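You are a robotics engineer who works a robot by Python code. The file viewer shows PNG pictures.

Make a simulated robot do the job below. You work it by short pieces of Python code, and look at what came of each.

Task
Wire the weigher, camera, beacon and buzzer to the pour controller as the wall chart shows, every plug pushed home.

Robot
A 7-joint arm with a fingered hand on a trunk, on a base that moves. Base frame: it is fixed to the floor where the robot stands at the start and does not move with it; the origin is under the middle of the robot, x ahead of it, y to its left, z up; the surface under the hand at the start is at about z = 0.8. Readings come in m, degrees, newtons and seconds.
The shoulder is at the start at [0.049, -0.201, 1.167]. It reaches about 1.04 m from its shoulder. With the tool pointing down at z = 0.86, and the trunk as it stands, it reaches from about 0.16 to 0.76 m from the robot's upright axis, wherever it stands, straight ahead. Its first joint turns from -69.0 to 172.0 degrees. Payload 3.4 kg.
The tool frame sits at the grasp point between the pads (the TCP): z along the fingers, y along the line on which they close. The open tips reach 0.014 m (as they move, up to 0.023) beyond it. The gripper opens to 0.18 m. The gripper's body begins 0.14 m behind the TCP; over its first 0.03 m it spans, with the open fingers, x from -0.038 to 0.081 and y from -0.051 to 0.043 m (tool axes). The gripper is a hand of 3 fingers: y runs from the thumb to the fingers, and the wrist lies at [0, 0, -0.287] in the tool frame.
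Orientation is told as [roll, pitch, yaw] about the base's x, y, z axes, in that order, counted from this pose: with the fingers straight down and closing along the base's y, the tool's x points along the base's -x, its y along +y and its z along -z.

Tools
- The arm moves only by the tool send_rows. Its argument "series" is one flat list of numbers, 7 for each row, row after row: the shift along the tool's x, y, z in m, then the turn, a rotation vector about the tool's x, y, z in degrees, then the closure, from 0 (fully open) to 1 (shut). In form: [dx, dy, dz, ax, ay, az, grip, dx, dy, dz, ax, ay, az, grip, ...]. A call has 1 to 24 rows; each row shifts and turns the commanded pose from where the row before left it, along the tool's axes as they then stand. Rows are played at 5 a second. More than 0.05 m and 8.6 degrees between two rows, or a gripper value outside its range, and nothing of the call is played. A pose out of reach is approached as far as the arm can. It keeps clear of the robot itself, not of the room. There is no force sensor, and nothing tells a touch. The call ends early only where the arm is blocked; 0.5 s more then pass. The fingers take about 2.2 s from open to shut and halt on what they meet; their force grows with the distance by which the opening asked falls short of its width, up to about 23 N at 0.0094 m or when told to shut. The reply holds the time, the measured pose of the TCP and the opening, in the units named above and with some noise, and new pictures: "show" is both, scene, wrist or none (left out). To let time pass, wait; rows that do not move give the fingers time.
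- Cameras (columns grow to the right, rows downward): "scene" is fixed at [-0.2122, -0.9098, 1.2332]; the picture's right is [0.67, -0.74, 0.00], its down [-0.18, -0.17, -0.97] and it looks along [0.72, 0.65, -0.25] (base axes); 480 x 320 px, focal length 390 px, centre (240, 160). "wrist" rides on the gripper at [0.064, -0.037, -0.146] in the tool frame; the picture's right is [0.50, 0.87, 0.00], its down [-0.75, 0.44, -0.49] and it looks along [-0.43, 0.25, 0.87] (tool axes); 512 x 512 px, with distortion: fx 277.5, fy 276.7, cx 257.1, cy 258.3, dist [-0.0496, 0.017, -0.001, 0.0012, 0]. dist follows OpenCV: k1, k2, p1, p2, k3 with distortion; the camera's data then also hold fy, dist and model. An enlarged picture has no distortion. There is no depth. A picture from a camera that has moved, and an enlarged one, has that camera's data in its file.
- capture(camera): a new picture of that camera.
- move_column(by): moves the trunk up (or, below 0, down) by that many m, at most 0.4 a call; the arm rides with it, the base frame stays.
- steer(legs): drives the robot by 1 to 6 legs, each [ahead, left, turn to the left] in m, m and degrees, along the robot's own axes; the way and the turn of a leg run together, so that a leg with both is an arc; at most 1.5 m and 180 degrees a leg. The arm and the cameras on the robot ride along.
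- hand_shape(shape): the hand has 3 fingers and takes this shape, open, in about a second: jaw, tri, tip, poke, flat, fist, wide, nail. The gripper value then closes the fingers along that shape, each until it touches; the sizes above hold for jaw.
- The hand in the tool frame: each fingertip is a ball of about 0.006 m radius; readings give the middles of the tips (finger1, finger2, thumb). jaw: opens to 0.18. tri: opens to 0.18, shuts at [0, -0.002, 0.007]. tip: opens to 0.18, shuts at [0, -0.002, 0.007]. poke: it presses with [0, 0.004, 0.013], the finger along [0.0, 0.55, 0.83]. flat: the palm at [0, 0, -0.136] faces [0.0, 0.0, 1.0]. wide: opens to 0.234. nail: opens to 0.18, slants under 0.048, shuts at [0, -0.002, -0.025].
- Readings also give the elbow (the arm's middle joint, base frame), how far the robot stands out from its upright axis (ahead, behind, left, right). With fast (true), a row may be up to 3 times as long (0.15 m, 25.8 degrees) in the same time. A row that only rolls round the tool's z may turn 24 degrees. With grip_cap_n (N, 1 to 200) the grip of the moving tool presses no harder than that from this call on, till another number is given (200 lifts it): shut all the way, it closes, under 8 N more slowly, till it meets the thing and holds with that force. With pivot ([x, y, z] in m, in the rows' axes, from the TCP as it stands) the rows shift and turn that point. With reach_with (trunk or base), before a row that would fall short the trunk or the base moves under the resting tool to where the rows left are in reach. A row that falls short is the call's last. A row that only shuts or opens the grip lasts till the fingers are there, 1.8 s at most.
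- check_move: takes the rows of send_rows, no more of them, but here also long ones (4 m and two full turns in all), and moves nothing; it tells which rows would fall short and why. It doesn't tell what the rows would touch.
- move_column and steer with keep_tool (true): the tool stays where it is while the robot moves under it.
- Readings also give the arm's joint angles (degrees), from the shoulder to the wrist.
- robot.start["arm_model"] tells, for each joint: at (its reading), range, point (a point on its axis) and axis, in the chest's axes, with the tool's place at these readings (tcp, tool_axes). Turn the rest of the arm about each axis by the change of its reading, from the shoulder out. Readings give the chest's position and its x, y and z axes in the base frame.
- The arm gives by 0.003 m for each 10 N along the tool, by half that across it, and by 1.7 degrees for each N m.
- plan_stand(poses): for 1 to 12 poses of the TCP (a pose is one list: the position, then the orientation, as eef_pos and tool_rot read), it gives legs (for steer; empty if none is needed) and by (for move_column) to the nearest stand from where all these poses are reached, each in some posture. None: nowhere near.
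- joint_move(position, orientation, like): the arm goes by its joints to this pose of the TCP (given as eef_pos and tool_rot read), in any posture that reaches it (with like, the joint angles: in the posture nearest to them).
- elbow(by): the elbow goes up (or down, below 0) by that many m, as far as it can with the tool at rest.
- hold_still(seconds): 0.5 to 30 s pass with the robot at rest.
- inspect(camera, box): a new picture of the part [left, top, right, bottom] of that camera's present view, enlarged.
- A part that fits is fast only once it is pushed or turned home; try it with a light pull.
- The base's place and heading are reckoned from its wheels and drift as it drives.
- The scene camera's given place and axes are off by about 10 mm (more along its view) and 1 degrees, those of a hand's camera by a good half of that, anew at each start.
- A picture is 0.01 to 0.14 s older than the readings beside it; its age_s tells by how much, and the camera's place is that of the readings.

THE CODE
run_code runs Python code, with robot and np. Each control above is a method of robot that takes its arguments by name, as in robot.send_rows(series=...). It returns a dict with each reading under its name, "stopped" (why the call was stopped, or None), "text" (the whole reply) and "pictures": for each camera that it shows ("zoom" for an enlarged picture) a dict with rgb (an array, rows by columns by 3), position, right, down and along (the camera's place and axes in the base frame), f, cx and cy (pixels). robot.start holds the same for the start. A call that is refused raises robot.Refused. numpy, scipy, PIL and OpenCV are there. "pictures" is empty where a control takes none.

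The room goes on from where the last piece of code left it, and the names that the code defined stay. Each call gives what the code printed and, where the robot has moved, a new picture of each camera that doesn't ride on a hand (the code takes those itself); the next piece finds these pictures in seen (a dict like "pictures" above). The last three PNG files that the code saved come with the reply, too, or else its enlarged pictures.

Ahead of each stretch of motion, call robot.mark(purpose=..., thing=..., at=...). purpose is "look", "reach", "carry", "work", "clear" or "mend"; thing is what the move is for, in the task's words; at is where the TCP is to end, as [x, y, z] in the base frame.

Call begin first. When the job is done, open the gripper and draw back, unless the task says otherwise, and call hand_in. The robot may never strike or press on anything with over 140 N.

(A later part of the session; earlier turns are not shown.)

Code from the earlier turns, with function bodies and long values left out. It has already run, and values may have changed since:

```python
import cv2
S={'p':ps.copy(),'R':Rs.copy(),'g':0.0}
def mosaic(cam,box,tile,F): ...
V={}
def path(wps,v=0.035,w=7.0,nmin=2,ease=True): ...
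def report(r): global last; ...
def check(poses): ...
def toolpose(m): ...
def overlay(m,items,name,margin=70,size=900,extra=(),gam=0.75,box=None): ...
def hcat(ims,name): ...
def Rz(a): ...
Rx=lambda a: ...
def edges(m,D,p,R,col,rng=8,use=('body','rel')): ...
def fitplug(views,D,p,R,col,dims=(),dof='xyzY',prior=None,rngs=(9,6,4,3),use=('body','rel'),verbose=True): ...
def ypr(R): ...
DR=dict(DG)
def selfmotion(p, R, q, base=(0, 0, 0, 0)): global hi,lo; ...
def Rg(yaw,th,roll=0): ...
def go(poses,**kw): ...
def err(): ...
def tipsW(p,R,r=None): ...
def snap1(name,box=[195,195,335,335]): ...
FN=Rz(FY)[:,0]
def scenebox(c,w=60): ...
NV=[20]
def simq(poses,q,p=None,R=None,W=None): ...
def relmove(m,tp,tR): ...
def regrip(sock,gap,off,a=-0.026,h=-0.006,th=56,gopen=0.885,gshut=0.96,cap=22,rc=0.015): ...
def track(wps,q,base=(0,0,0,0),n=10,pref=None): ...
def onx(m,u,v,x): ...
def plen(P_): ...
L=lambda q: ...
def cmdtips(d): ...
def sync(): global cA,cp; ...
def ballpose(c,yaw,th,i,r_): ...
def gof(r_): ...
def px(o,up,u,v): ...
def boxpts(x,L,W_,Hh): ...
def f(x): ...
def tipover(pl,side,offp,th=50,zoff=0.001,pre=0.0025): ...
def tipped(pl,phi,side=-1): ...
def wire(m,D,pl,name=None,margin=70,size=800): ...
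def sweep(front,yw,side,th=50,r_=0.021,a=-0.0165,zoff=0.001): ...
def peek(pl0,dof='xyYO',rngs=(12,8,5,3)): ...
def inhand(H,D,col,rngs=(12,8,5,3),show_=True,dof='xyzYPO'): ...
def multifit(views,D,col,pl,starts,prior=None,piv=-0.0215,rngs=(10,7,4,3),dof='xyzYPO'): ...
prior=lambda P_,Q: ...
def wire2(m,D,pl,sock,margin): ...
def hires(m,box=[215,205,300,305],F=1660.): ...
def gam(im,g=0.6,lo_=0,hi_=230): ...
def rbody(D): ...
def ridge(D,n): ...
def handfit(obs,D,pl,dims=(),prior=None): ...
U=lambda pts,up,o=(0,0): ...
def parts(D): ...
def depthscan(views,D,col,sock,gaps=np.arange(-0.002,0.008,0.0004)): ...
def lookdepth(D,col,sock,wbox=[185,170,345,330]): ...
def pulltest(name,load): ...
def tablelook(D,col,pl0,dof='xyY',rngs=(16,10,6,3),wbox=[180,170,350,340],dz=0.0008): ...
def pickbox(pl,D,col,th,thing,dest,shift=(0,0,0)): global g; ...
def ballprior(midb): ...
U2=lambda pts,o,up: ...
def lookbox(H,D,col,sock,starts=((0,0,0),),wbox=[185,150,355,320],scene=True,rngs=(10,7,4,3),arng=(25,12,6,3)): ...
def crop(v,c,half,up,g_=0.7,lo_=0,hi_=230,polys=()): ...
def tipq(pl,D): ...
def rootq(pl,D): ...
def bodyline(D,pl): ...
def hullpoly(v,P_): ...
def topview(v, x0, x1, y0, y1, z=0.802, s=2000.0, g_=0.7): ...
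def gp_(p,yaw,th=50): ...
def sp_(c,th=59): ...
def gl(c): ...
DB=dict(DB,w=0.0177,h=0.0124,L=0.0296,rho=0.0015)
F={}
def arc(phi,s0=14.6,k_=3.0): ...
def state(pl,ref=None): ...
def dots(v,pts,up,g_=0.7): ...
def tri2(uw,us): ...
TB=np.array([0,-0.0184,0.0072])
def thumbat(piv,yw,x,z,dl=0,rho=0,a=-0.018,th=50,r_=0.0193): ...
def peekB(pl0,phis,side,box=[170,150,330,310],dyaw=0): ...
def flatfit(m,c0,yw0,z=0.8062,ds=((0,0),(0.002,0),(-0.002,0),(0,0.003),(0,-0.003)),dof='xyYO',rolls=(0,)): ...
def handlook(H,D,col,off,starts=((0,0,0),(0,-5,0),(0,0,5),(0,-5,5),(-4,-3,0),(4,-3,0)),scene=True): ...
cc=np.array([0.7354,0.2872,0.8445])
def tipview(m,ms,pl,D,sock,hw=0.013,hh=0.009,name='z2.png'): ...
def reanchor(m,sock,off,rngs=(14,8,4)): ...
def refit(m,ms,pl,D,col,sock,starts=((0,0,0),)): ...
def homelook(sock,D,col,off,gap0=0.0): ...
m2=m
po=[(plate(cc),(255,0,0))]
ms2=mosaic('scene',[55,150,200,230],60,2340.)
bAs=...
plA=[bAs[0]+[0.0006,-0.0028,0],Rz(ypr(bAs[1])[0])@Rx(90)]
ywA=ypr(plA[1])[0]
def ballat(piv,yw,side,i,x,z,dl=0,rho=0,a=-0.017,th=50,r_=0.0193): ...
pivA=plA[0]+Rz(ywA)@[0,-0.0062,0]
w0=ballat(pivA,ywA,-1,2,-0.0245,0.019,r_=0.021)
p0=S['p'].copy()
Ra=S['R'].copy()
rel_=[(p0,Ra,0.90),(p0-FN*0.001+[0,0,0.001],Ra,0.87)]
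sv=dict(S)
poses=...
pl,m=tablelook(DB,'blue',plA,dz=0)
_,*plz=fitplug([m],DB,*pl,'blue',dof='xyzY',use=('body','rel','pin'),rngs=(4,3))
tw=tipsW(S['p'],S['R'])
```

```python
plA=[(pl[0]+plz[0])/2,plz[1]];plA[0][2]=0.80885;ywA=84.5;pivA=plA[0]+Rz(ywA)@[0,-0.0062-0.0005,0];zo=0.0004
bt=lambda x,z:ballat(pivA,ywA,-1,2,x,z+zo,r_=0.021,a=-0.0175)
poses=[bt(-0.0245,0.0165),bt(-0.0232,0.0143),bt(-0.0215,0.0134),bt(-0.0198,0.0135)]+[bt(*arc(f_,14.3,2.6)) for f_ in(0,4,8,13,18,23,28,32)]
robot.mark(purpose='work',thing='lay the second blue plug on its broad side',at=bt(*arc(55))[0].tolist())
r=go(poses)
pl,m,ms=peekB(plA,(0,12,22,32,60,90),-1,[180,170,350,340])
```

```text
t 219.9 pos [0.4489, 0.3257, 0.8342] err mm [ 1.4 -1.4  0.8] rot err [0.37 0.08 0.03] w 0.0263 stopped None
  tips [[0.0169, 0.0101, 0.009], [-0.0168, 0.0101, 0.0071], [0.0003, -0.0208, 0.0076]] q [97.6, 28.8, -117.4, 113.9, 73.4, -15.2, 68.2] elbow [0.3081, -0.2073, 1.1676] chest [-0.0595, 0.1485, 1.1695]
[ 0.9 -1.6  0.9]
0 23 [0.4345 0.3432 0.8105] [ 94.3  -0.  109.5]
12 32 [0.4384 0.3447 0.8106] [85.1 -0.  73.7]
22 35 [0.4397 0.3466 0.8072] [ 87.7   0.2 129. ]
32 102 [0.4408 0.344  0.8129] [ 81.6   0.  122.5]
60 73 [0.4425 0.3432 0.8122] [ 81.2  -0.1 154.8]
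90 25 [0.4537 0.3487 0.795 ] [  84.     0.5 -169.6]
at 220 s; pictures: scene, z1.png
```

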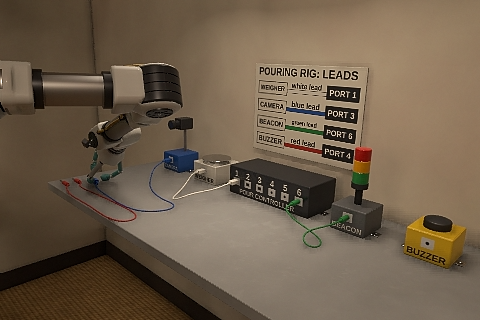

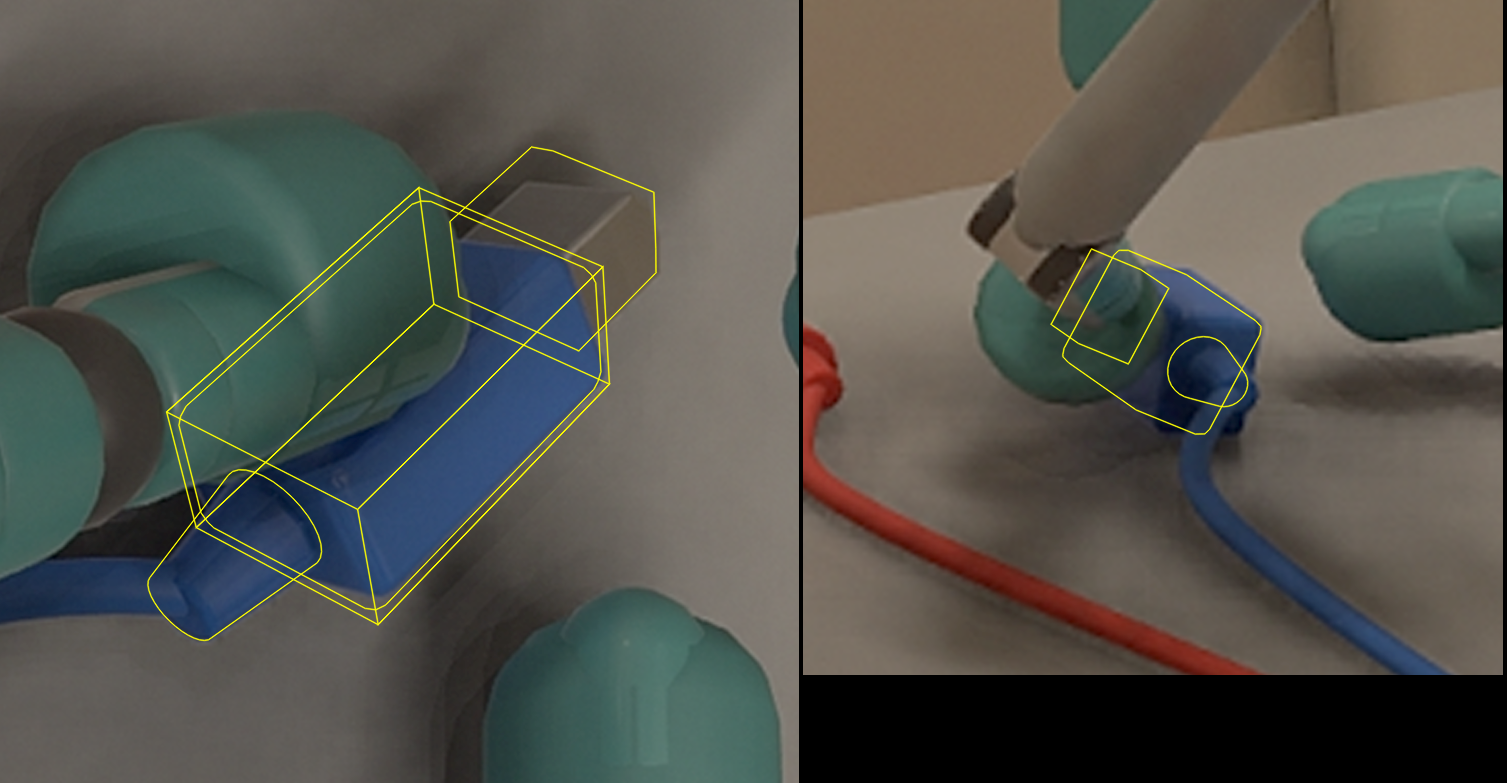

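```python
pl=flatfit(m,(0.4425,0.344),82,z=0.8095,rolls=(96,104),dof='xyYO');pls=flatfit(ms,(0.4425,0.346),82,z=0.8097,rolls=(96,104))
hcat([wire(m,DB,pl),overlay(ms,[(DB,*pls)],None,60,700)],'z1.png')
def stateR(pl):
    ph=ypr(pl[1])[2]-90;yw_=ypr(pl[1])[0];pv=pl[0]+pl[1]@[0,-0.00885,0.0062]
    tw=tipsW(S['p'],S['R']);print('tilt %.1f yaw %.1f pivot'%(ph,yw_),pv,'balls',np.round((tw-pv)@Rz(yw_)*1000,1).tolist(),'in plug',np.round((tw[2]-pv)@pl[1]*1000,1));return pv,yw_
stateR(pl)
```

```text
160 [0.4432 0.3453 0.8095] [ 80.6   0.  103.7]
160 [0.4432 0.3453 0.8095] [ 80.6   0.  103.7]
160 [0.4432 0.3453 0.8095] [ 80.6   0.  103.7]
23 [0.4429 0.3483 0.8097] [ 80.1  -0.1 103.5]
23 [0.4429 0.3484 0.8097] [ 80.2  -0.1 103.5]
23 [0.4429 0.3485 0.8097] [ 80.3  -0.1 103.5]
tilt 13.7 yaw 80.6 pivot [0.447  0.3446 0.7994] balls [[2.3, -2.3, 43.2], [-16.8, -20.4, 22.1], [-19.2, 14.8, 21.3]] in plug [-19.2  17.2 -19.4]
at 220 s; pictures: z1.png
```

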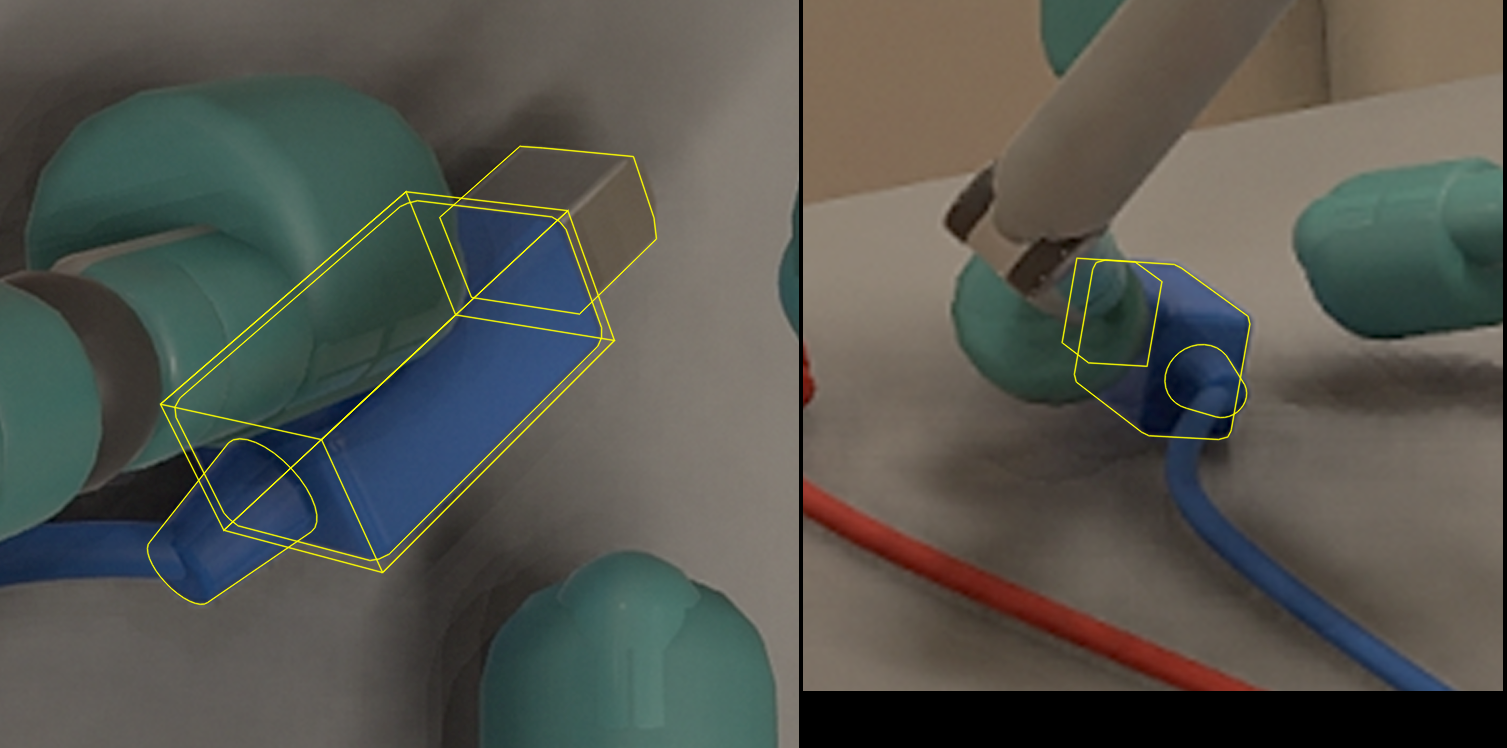

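```python
pv,ywA=stateR(pl);piv=pv+Rz(ywA)@[0,0.0124,0];piv[2]=0.8;print(piv)
wps=[thumbat(piv,ywA,0.003,0.026,4,r_=0.0205),thumbat(piv,ywA,-0.005,0.031,12),thumbat(piv,ywA,-0.018,0.030,25),thumbat(piv,ywA,-0.025,0.023,35),thumbat(piv,ywA,-0.0228,0.0150,38)]
poses=path(wps,v=0.006,w=4.5);print(len(poses),check(poses))
def phase1(piv,yw,zo): return [thumbat(piv,yw,x,z+zo,38,a=-0.0185) for x,z in((-0.0222,0.0135),(-0.0207,0.0135),(-0.0195,0.0137))]+[thumbat(piv,yw,arc(f_)[0],arc(f_)[1]+zo,38,max(0,(f_-15)/8),a=-0.0185) for f_ in(0,4,8,13,18,24,30,36,42,48,54)]
def phase2(piv,yw,zo,n=11):
    out=[]
    for t in np.linspace(0,1,n+1)[1:]:
        e_=0.25-0.25*np.cos(np.pi*t)+0.5*t;x,z=arc(54+31*t,11.8+2.7*t,0);out.append(thumbat(piv,yw,x,z+zo,38-36*e_,5+7*t,a=-0.0185-0.002*t))
    return out
def phase3(piv,yw,zo): return [thumbat(piv,yw,x,z+zo,dl,ro,a=-0.0218) for x,z,ro,dl in[(0.016,0.0198,12,2),(0.0195,0.0192,12,2),(0.0222,0.018,12,2),(0.0241,0.016,12,2),(0.025,0.0138,11,2),(0.025,0.0118,9.5,2)]]
q0=simq(poses,last['joint angles'])[-1][0];print(np.round(q0))
rest=phase1(piv,ywA,0)+phase2(piv,ywA,0)+phase3(piv,ywA,0)
for q_,e_,sv_ in selfmotion(wps[-1][0],wps[-1][1],q0):
    if 0.97<e_[2]<1.16 and q_[5]<0:
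        o_=simq(rest,q_,p=wps[-1][0]);print(q_,e_,sv_,'-> end',np.round(o_[-1][0]),np.round(o_[-1][1][3],2))
```

```text
tilt 13.7 yaw 80.6 pivot [0.447  0.3446 0.7994] balls [[2.3, -2.3, 43.2], [-16.8, -20.4, 22.1], [-19.2, 14.8, 21.3]] in plug [-19.2  17.2 -19.4]
[0.4348 0.3466 0.8   ]
12 every row is in reach
[ 85.  16. -89.  75. 127. -64. -12.]
[  94.   13. -105.   72.  145.  -58.  -22.] [ 0.34 -0.11  1.15] 0.086 -> end [ 111.   18. -128.  108.  152.   -7.   11.] [ 0.32 -0.15  1.25]
[ 90.  15. -97.  73. 136. -60. -17.] [ 0.33 -0.12  1.12] 0.086 -> end [ 109.   21. -126.  109.  134.   -9.   27.] [ 0.32 -0.16  1.23]
[ 84.  16. -89.  75. 127. -64. -13.] [ 0.33 -0.12  1.09] 0.087 -> end [ 105.   24. -126.  113.  103.   -7.   53.] [ 0.32 -0.18  1.21]
[ 79.  16. -81.  76. 119. -68.  -9.] [ 0.32 -0.12  1.06] 0.089 -> end [  84.   32. -101.  113.   85.  -29.   58.] [ 0.29 -0.23  1.09]
[ 74.  15. -72.  76. 112. -73.  -6.] [ 0.31 -0.12  1.03] 0.091 -> end [ 71.  32. -84. 113.  81. -42.  55.] [ 0.27 -0.23  1.03]
[ 68.  13. -64.  77. 104. -78.  -4.] [ 0.3  -0.11  1.  ] 0.095 -> end [ 58.  29. -70. 113.  75. -53.  53.] [ 0.24 -0.21  0.96]
[ 63.  11. -55.  77.  97. -84.  -3.] [ 0.29 -0.09  0.98] 0.098 -> end [ 49.  25. -58. 112.  72. -63.  49.] [ 0.22 -0.19  0.91]
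at 220 s; pictures: scene
```

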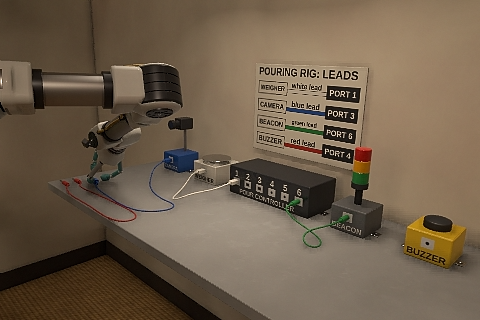

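```python
robot.mark(purpose='mend',thing='lay the second blue plug on its broad side and pinch it',at=wps[-1][0].tolist())
r=go(poses)
r=robot.elbow(by=1.045-last['elbow'][2]);report(r)
plU=[np.r_[(piv+Rz(ywA)@[0,-0.0062,0])[:2],0.80885],Rz(ywA)@Rx(90)]
NV[0]+=1;m=snap1('w%d'%NV[0],[170,150,330,310]);o=toolpose(m)[0]-S['p'];m['position']=m['position']-o;print(np.round(o*1000,1))
ms=mosaic('scene',scenebox(plU[0]),60,2340.)
pl=multifit([m],DB,'blue',plU,[(0,0,0),(4,0,0),(-4,0,0)],rngs=(14,8,5,3),dof='xyY');_,*plz=fitplug([m],DB,*pl,'blue',dof='xyzY',use=('body','rel','pin'),rngs=(4,3))
state(pl);state(plz);hcat([wire(m,DB,pl),overlay(ms,[(DB,pl[0]+[-0.001,0.003,0],pl[1])],None,60,700)],'z1.png')
```

```text
t 222.8 pos [0.4678, 0.3319, 0.8276] err mm [-0.4 -1.2  0.9] rot err [ 0.41  0.01 -0.1 ] w 0.0236 stopped None
  tips [[0.016, 0.0084, 0.0077], [-0.0158, 0.0092, 0.0074], [0.0004, -0.019, 0.0081]] q [84.8, 16.2, -89.6, 76.1, 127.8, -62.5, -12.5] elbow [0.3293, -0.1243, 1.0969] chest [-0.0573, 0.1503, 1.1698]
t 223.9 pos [0.4678, 0.3317, 0.8272] err mm [-0.4 -1.4  0.5] rot err [ 0.34  0.03 -0.24] w 0.0236 stopped None
  tips [[0.016, 0.0084, 0.0077], [-0.0158, 0.0092, 0.0074], [0.0004, -0.019, 0.0081]] q [74.9, 15.9, -74.6, 77.6, 113.3, -70.8, -6.6] elbow [0.3127, -0.1253, 1.0413] chest [-0.0574, 0.1504, 1.1701]
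[-1.2 -0.8 -1. ]
  n 142 [0.442  0.3458 0.8088] [80.1 -0.  90. ]
  n 125 [0.4423 0.345  0.8103] [79.2  4.  90. ]
  n 100 [0.4418 0.3466 0.8074] [80.8 -4.  90. ]
fit n [172] med 0.29 p [0.4421 0.3451 0.8096] yaw 80.0 pitch(up) 0.0 roll 90.0 {}
tilt 0.0 yaw 80.1 pivot [0.4359 0.3468 0.8   ] balls [[5.3, -22.6, 35.6], [1.8, -46.6, 15.0], [-18.1, -20.9, 14.5]]
tilt 0.0 yaw 80.0 pivot [0.436  0.3462 0.8008] balls [[5.9, -22.4, 34.8], [2.5, -46.4, 14.2], [-17.4, -20.7, 13.7]]
at 224 s; pictures: scene, z1.png
```

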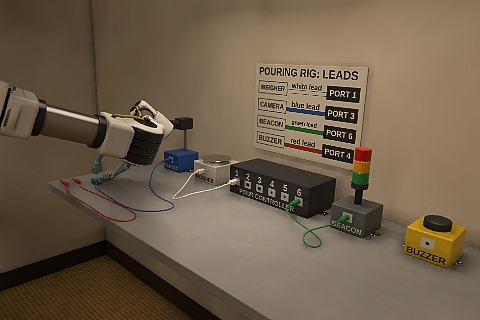

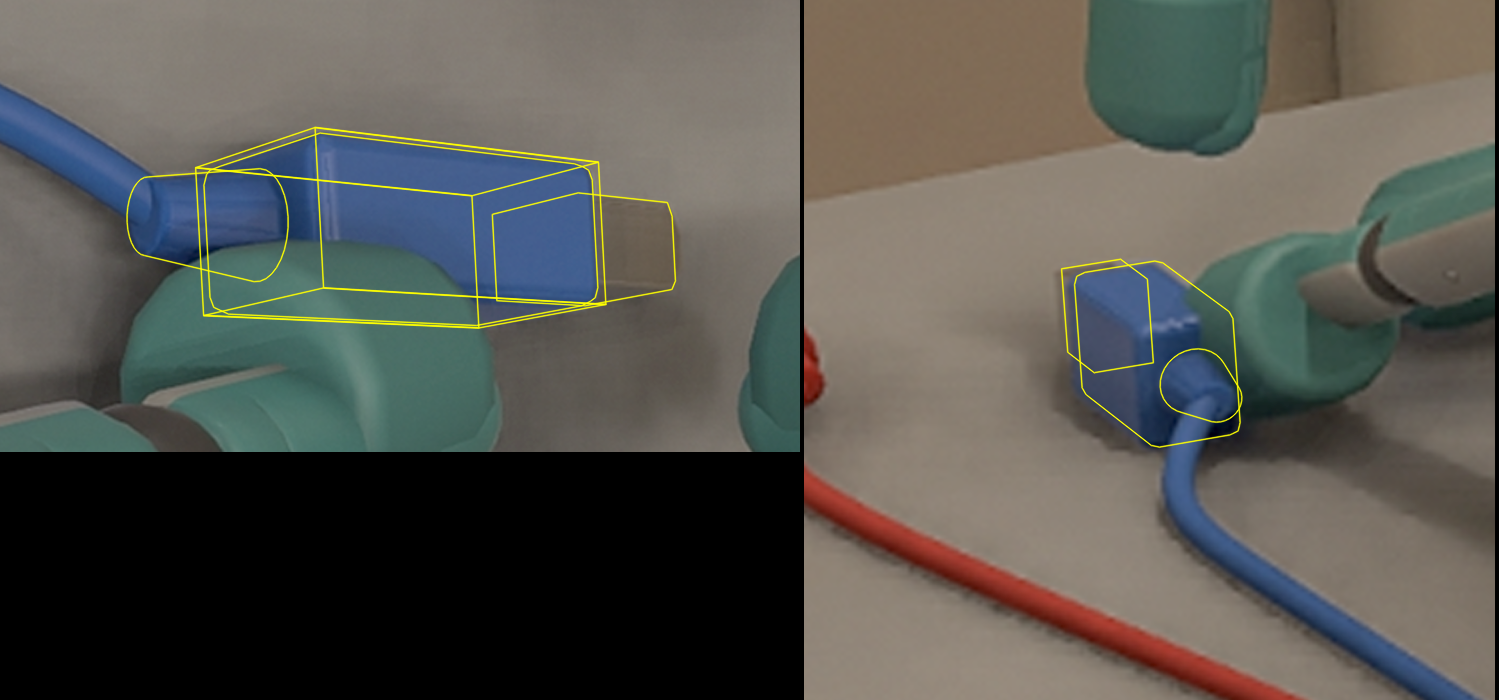

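```python
piv=np.array([0.436,0.3464,0.8]);ywA=80.0;zo=0.001
r=go(phase1(piv,ywA,zo)[1:])
plU=[np.r_[(piv+Rz(ywA)@[0,-0.0062,0])[:2],0.80885],Rz(ywA)@Rx(90)]
pl,m,ms=peekB(plU,(0,20,35,45,55,65),1);pv,yw_=state(pl)
```

```text
t 227.8 pos [0.449, 0.3351, 0.833] err mm [ 0.2 -1.1 -0.1] rot err [ 0.33 -0.15 -0.1 ] w 0.0234 stopped None
  tips [[0.016, 0.0084, 0.0077], [-0.0158, 0.0092, 0.0074], [0.0004, -0.019, 0.0081]] q [75.5, 15.8, -75.1, 79.3, 114.4, -72.2, -1.2] elbow [0.3161, -0.1221, 1.0465] chest [-0.0575, 0.1504, 1.1701]
[-0.4 -1.6 -0. ]
0 2 [0.4417 0.3454 0.8097] [79.2  0.  89.9]
20 13 [0.4301 0.3488 0.809 ] [ 68.6  -0.8 170.7]
35 21 [0.4284 0.3429 0.8206] [ 59.9 -14.3 129.9]
45 40 [0.4311 0.3553 0.7991] [82.9 -0.  50.2]
55 38 [0.4303 0.3639 0.7895] [81.3  0.7 49.5]
65 42 [0.4283 0.3771 0.7758] [74.8 -1.3 43.2]
tilt 46.8 yaw 74.8 pivot [0.4304 0.3763 0.7653] balls [[-21.0, -16.3, 76.7], [-23.8, -39.2, 54.8], [-45.6, -15.2, 57.1]]
at 228 s; pictures: scene, z1.png
```

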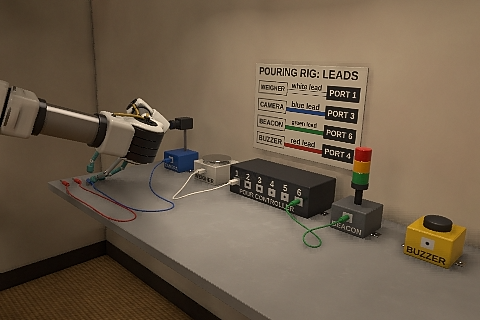

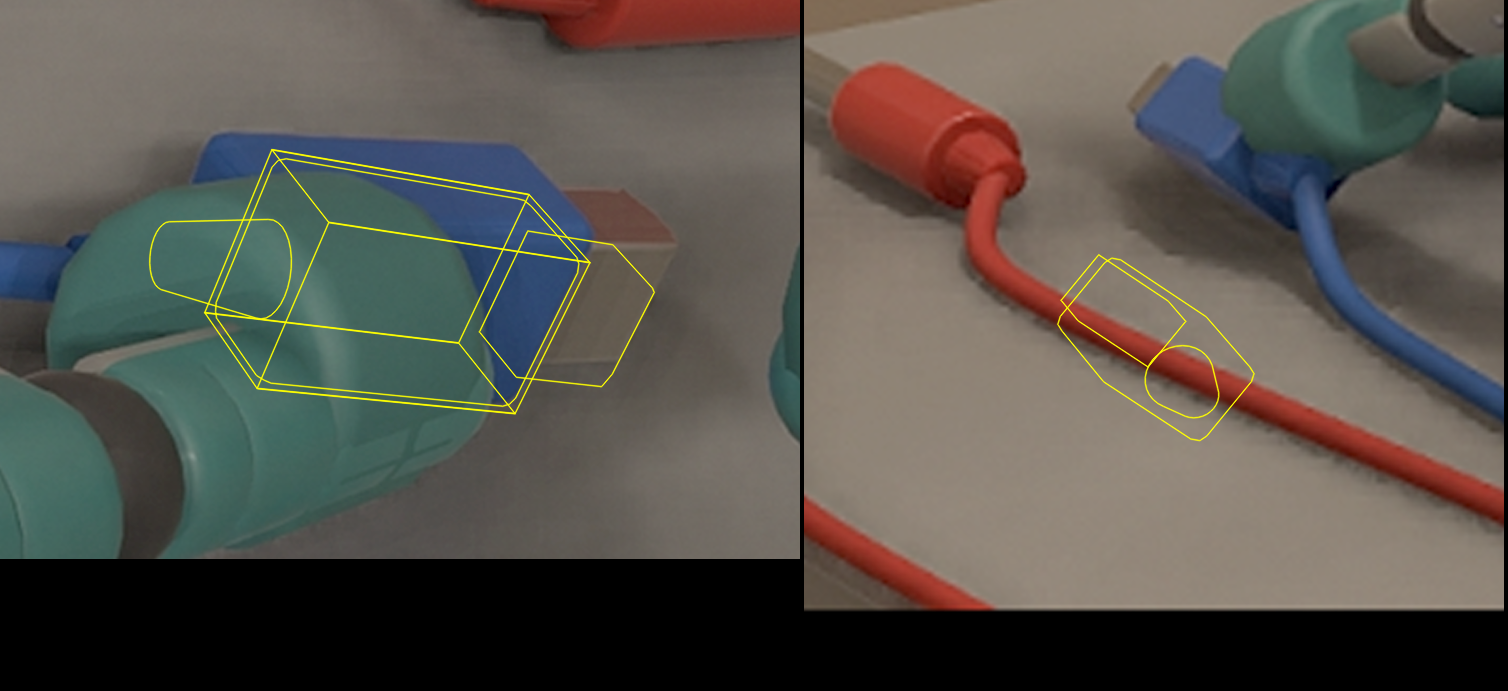

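```python
pl=flatfit(m,(0.4285,0.347),82,z=0.8112,rolls=(40,50),dof='xyYO');pls=flatfit(ms,(0.428,0.350),82,z=0.8106,rolls=(40,50))
pv,yw_=state(pl);print(np.round((tipsW(S['p'],S['R'])[2]-pv)@pl[1]*1000,1))
hcat([wire(m,DB,pl),overlay(ms,[(DB,*pls)],None,60,700)],'z1.png')
```

```text
102 [0.4277 0.3496 0.8112] [81.5  0.  47.9]
100 [0.4277 0.3497 0.8112] [81.5 -0.  48.5]
100 [0.4277 0.3497 0.8112] [81.4 -0.  48.5]
26 [0.4277 0.3536 0.8106] [81.1  0.2 41.4]
26 [0.4277 0.3537 0.8106] [81.3  0.4 41.5]
26 [0.4276 0.3535 0.8106] [81.3 -0.1 41.7]
tilt 42.1 yaw 81.5 pivot [0.429  0.3494 0.8005] balls [[4.0, -11.1, 41.5], [-1.4, -33.5, 19.6], [-20.4, -7.2, 21.8]]
[-20.3  11.4  20. ]
at 228 s; pictures: z1.png
```

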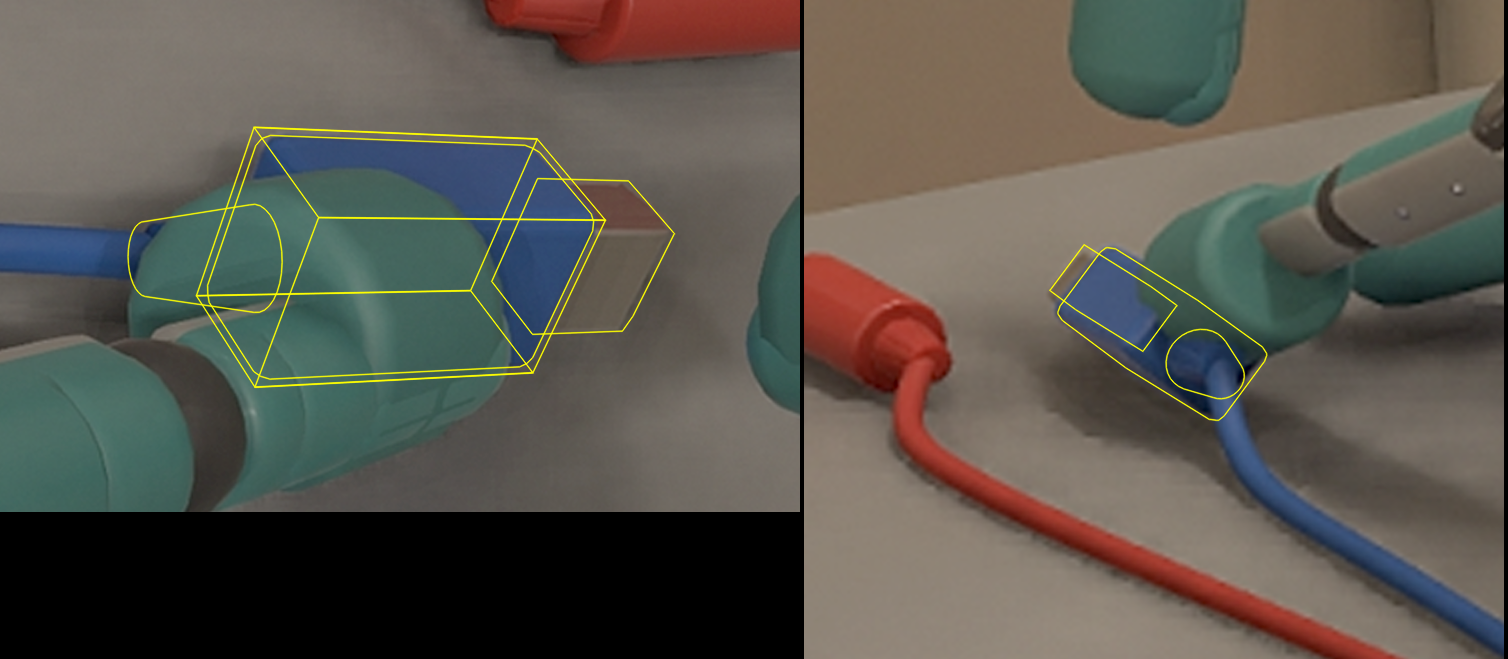

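```python
p0=S['p'].copy();T=S['R'].copy();L_=Rz(81.5)[:,1]
poses=[(p0+L_*d+[0,0,dz],T,S['g']) for d,dz in((0.0012,-0.0003),(0.003,-0.0006),(0.005,-0.0009),(0.007,-0.0012),(0.009,-0.0016),(0.0105,-0.002))]
r=go(poses)
def look2(c0,yw0,phis,box=[170,150,330,310]):
    NV[0]+=1;m=snap1('w%d'%NV[0],box);o=toolpose(m)[0]-S['p'];m['position']=m['position']-o;print(np.round(o*1000,1))
    ms=mosaic('scene',scenebox(np.r_[c0[:2],0.808]),60,2340.);best=[]
    for v_,of in((m,[0,0,0.0004]),(ms,[0,0.0035,0])):
        res=[]
        for ph in phis:
            Q=Rz(yw0)@Rx(90-ph)
            for d in(0,0.003,0.006):
                c_=np.r_[c0[:2],0.8]+Rz(yw0)@[0,d,0]+of+Q@[0,0.00885,0.0062]
                try: _,*q_=fitplug([v_],DB,c_,Q,'blue',dof='xyYO',use=('body','rel','pin'),rngs=(10,6,4,3),verbose=False)
                except Exception: continue
                pz=(q_[0]+q_[1]@[0,-0.00885,-0.0062])[2]
                if abs(pz-0.8)<0.002 and abs(ypr(q_[1])[0]-yw0)<10: res.append((sum(e[6] for e in edges(v_,DB,*q_,'blue',1.3,('body','rel','pin'))),q_))
        res.sort(key=lambda t:-t[0])
        for n_,q_ in res[:2]: print(round(n_),q_[0],np.round(ypr(q_[1]),1))
        best.append(res[0][1])
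    hcat([wire(m,DB,best[0]),overlay(ms,[(DB,*best[1])],None,60,700)],'z1.png');return best[0],m,ms
pl,m,ms=look2(pv,81.5,(45,58,70,82,90));pv,yw_=state(pl)
```

```text
t 229.3 pos [0.4383, 0.336, 0.8317] err mm [-0.1 -1.8  0.6] rot err [ 0.33 -0.15 -0.1 ] w 0.0233 stopped None
  tips [[0.016, 0.0084, 0.0077], [-0.0158, 0.0092, 0.0074], [0.0002, -0.0187, 0.0083]] q [75.0, 16.6, -75.3, 81.9, 113.8, -71.1, 0.2] elbow [0.3164, -0.1299, 1.044] chest [-0.0576, 0.1503, 1.1701]
[ 0.9 -1.5  0.3]
36 [0.4163 0.3503 0.8093] [83.1  0.2 38.6]
29 [0.4179 0.3488 0.8093] [85.9  0.4 41.5]
24 [0.4173 0.3616 0.8089] [85.4  0.5 29.3]
23 [0.4154 0.3564 0.8106] [83.3  0.1 28.6]
tilt 51.4 yaw 83.1 pivot [0.4193 0.35   0.7989] balls [[4.6, -10.4, 41.1], [-1.5, -32.7, 19.2], [-19.3, -6.0, 21.3]]
at 229 s; pictures: scene, z1.png
```

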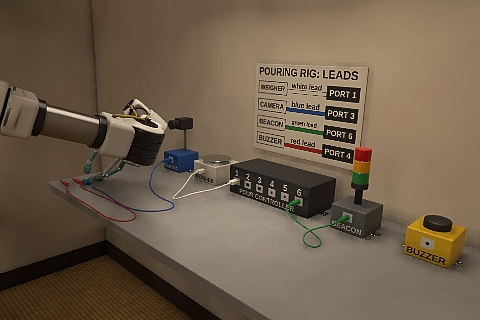

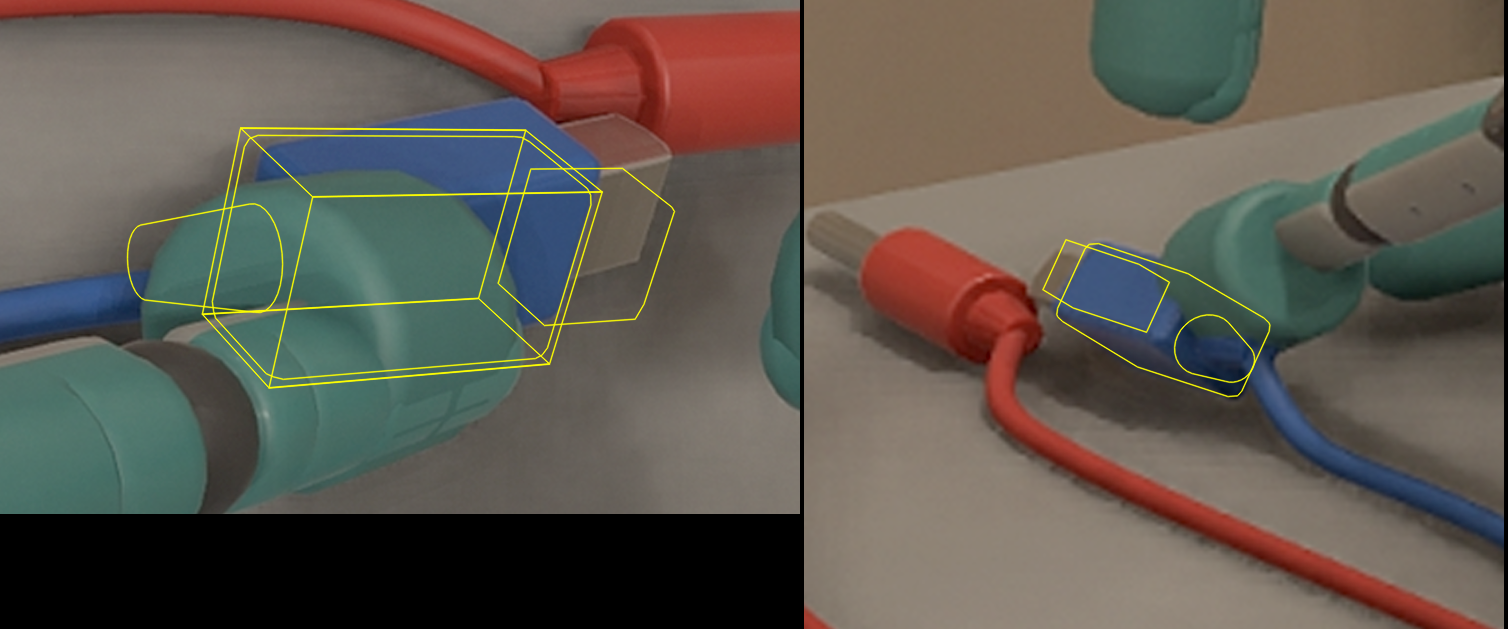

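```python
pl=flatfit(m,(0.4135,0.349),92,z=0.8112,rolls=(40,50),dof='xyYOP');pls=flatfit(ms,(0.413,0.353),92,z=0.8106,rolls=(40,50))
pv,yw_=state(pl);print(np.round((tipsW(S['p'],S['R'])[2]-pv)@pl[1]*1000,1))
hcat([overlay(m,[(DB,*pl),(DR,*F['rB'])],None,30,800),overlay(ms,[(DB,*pls),(DR,*F['rBs'])],None,40,800)],'z1.png')
ms2=mosaic('scene',[55,150,200,230],60,2340.);hcat([cv2.resize(gam(ms2['rgb'].astype(float),0.7),None,fx=1.7,fy=1.7,interpolation=cv2.INTER_CUBIC)],'z3.png')
```

```text
146 [0.4129 0.3503 0.8112] [93.2 -2.5 44.4]
146 [0.4129 0.3503 0.8112] [93.2 -2.5 44.4]
146 [0.4129 0.3503 0.8112] [93.2 -2.5 44.4]
32 [0.4121 0.3537 0.8106] [96.8 -0.2 43.1]
32 [0.4125 0.3542 0.8106] [93.3 -0.2 42.4]
32 [0.4125 0.3543 0.8106] [93.3 -0.2 42.2]
tilt 45.6 yaw 93.2 pivot [0.4149 0.3499 0.8006] balls [[2.5, -15.4, 39.4], [-7.4, -36.2, 17.5], [-20.3, -6.8, 19.6]]
[-21.1   8.1  18.1]
at 229 s; pictures: z1.png, z3.png
```

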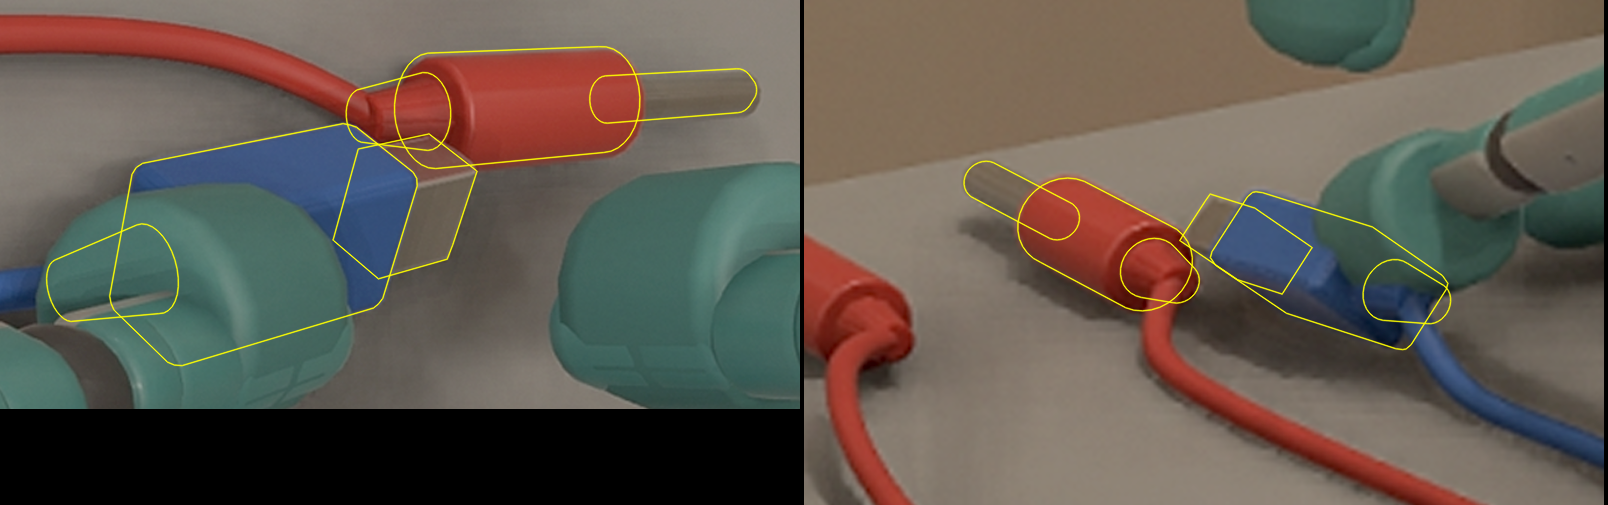

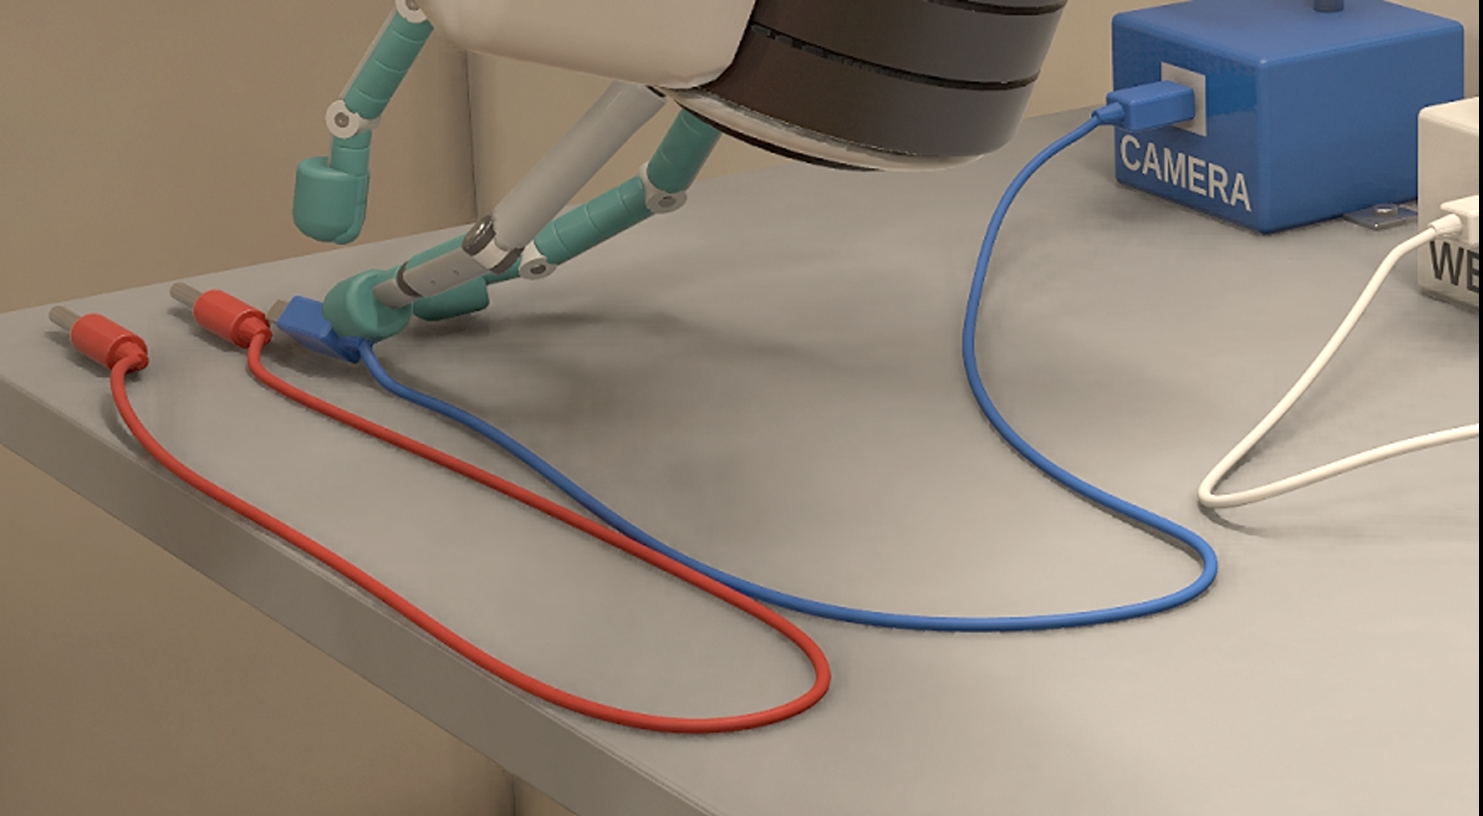

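```python
piv=np.array([0.4149,0.3499,0.8]);Q=Rz(93.2);p0=S['p'].copy();T=S['R'].copy();t0=np.array([-0.0203,-0.0068,0.0196])
mv=lambda x,z,a=-0.019:(p0+Q@(np.array([a,x,z])-t0),T,S['g'])
robot.mark(purpose='mend',thing='second blue plug, away from the red plug',at=mv(-0.034,0.011)[0].tolist())
r=go(path([mv(-0.009,0.025,-0.020),mv(-0.005,0.031),mv(0.005,0.030),mv(0.0105,0.023)],v=0.007))
plU=[np.r_[(piv+Q@[0,-0.0062,0])[:2],0.80885],Q@Rx(90)]
NV[0]+=1;m=snap1('w%d'%NV[0],[170,170,340,340]);o=toolpose(m)[0]-S['p'];m['position']=m['position']-o;print(np.round(o*1000,1))
ms=mosaic('scene',scenebox(plU[0]),60,2340.)
pl=flatfit(m,plU[0],93,z=0.8092,rolls=(90,),dof='xyY');pls=flatfit(ms,plU[0]+[0,0.003,0],93,z=0.80885,rolls=(90,),dof='xyY');state(pl)
hcat([wire(m,DB,pl),overlay(ms,[(DB,*pls)],None,60,700)],'z1.png')
```

```text
t 231.1 pos [0.4215, 0.3369, 0.8358] err mm [ 0.5 -1.2  1.3] rot err [ 0.33 -0.15 -0.1 ] w 0.0234 stopped None
  tips [[0.016, 0.0084, 0.0077], [-0.0158, 0.0092, 0.0074], [0.0002, -0.0187, 0.0083]] q [74.4, 18.3, -75.5, 86.6, 112.8, -69.7, 2.9] elbow [0.3128, -0.1402, 1.0411] chest [-0.0576, 0.1502, 1.1701]
[ 0.7 -1.5  0.2]
137 [0.4221 0.3501 0.8092] [91.4 -0.  90. ]
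136 [0.4221 0.3501 0.8092] [91.4 -0.  90. ]
128 [0.422  0.3501 0.8092] [91.5 -0.  90. ]
19 [0.4219 0.3525 0.8088] [91.6 -0.  90. ]
19 [0.4218 0.3525 0.8088] [91.6 -0.  90. ]
19 [0.4218 0.3525 0.8088] [91.7  0.  90. ]
tilt 0.0 yaw 91.4 pivot [0.4159 0.3499 0.8004] balls [[3.7, 3.0, 43.0], [-5.5, -18.2, 21.1], [-19.3, 10.8, 23.2]]
at 231 s; pictures: scene, z1.png
```

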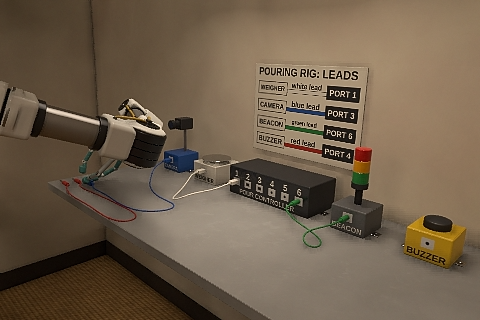

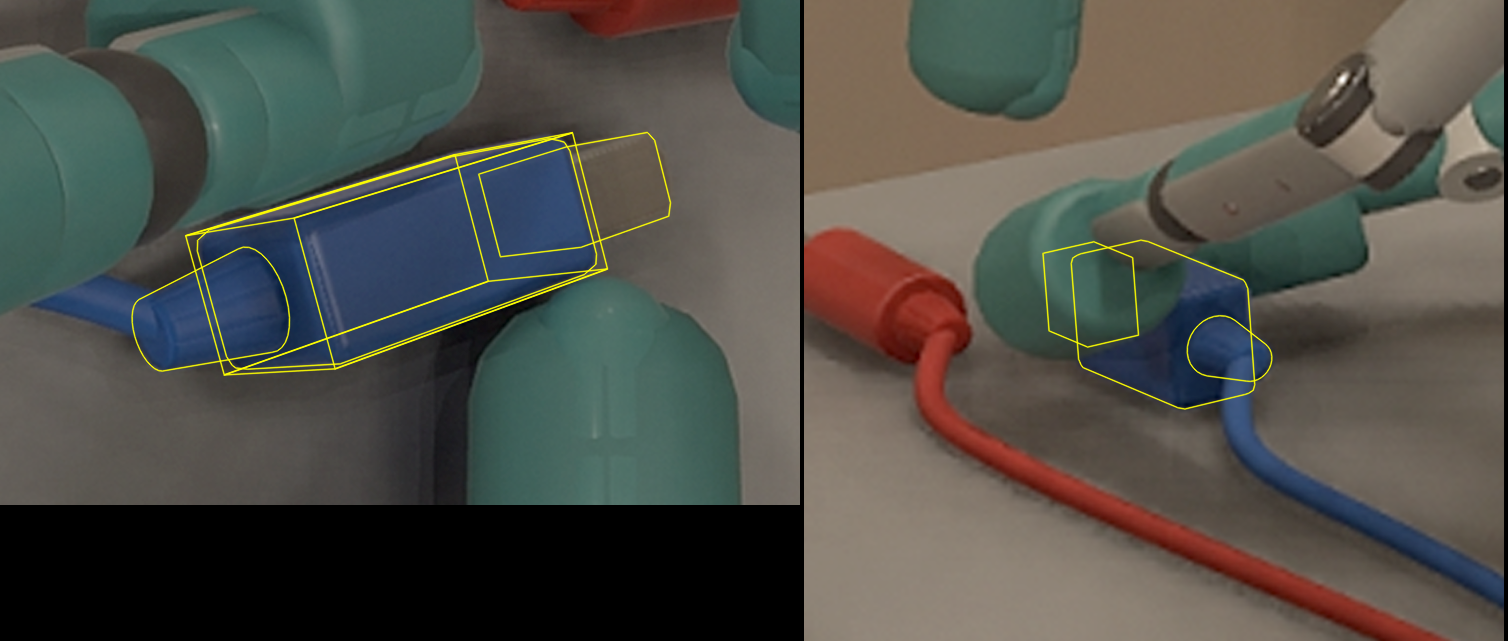

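```python
piv=np.array([0.4159,0.3499,0.8]);Q=Rz(89);p0=S['p'].copy();t0=np.array([-0.0193,0.0108,0.0232])
mv=lambda x,z,a=-0.019:(p0+Q@(np.array([a,x,z])-t0),T,S['g'])
poses=path([mv(0.0088,0.021),mv(0.0082,0.014),mv(0.005,0.0112),mv(-0.015,0.011),mv(-0.034,0.011)],v=0.007)
sv=dict(S);S.update(p=poses[-1][0])
poses+=path([mv(-0.0315,0.017),mv(-0.033,0.027),mv(-0.046,0.030),mv(-0.062,0.027),mv(-0.066,0.021)],v=0.009);S.update(sv)
r=go(poses)
c0=piv+Q@[0,-0.046,0]
NV[0]+=1;m=snap1('w%d'%NV[0],[165,135,335,305]);o=toolpose(m)[0]-S['p'];m['position']=m['position']-o;print(np.round(o*1000,1))
ms=mosaic('scene',scenebox(c0),60,2340.)
pl=multifit([m],DB,'blue',[np.r_[c0[:2],0.8092],Rz(85)@Rx(90)],[(a_,0,0) for a_ in(-12,-8,-4,0,4,8)],rngs=(16,10,5,3),dof='xyY');pls=flatfit(ms,pl[0]+[0,0.003,0],ypr(pl[1])[0],z=0.80885,rolls=(90,),dof='xyY');state(pl)
hcat([wire(m,DB,pl),overlay(ms,[(DB,*pls)],None,60,700)],'z1.png')
```

```text
t 235.1 pos [0.4979, 0.3373, 0.8327] err mm [0.1 0.2 0.4] rot err [ 0.27 -0.12  0.07] w 0.0234 stopped None
  tips [[0.016, 0.0084, 0.0077], [-0.0158, 0.0092, 0.0074], [0.0002, -0.0187, 0.0083]] q [76.8, 9.0, -72.1, 63.2, 114.7, -78.6, -8.6] elbow [0.3234, -0.078, 1.0539] chest [-0.0573, 0.1507, 1.1703]
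[ 0.2 -0.5  0.9]
  n 158 [0.4654 0.3479 0.8092] [83.6 -0.  90. ]
  n 121 [0.4652 0.3483 0.8077] [84.4 -4.  90. ]
  n 104 [0.4657 0.3471 0.8107] [82.5  4.  90. ]
  n 88 [0.4648 0.349  0.8062] [85.2 -8.  90. ]
44 [0.4636 0.3519 0.8088] [83.9 -0.  90. ]
44 [0.4636 0.3519 0.8088] [83.9  0.  90. ]
44 [0.4636 0.3519 0.8088] [83.9 -0.  90. ]
tilt 0.0 yaw 83.6 pivot [0.4592 0.3486 0.8004] balls [[7.3, -29.8, 40.8], [1.1, -52.0, 18.9], [-16.5, -25.1, 21.0]]
at 235 s; pictures: scene, z1.png
```

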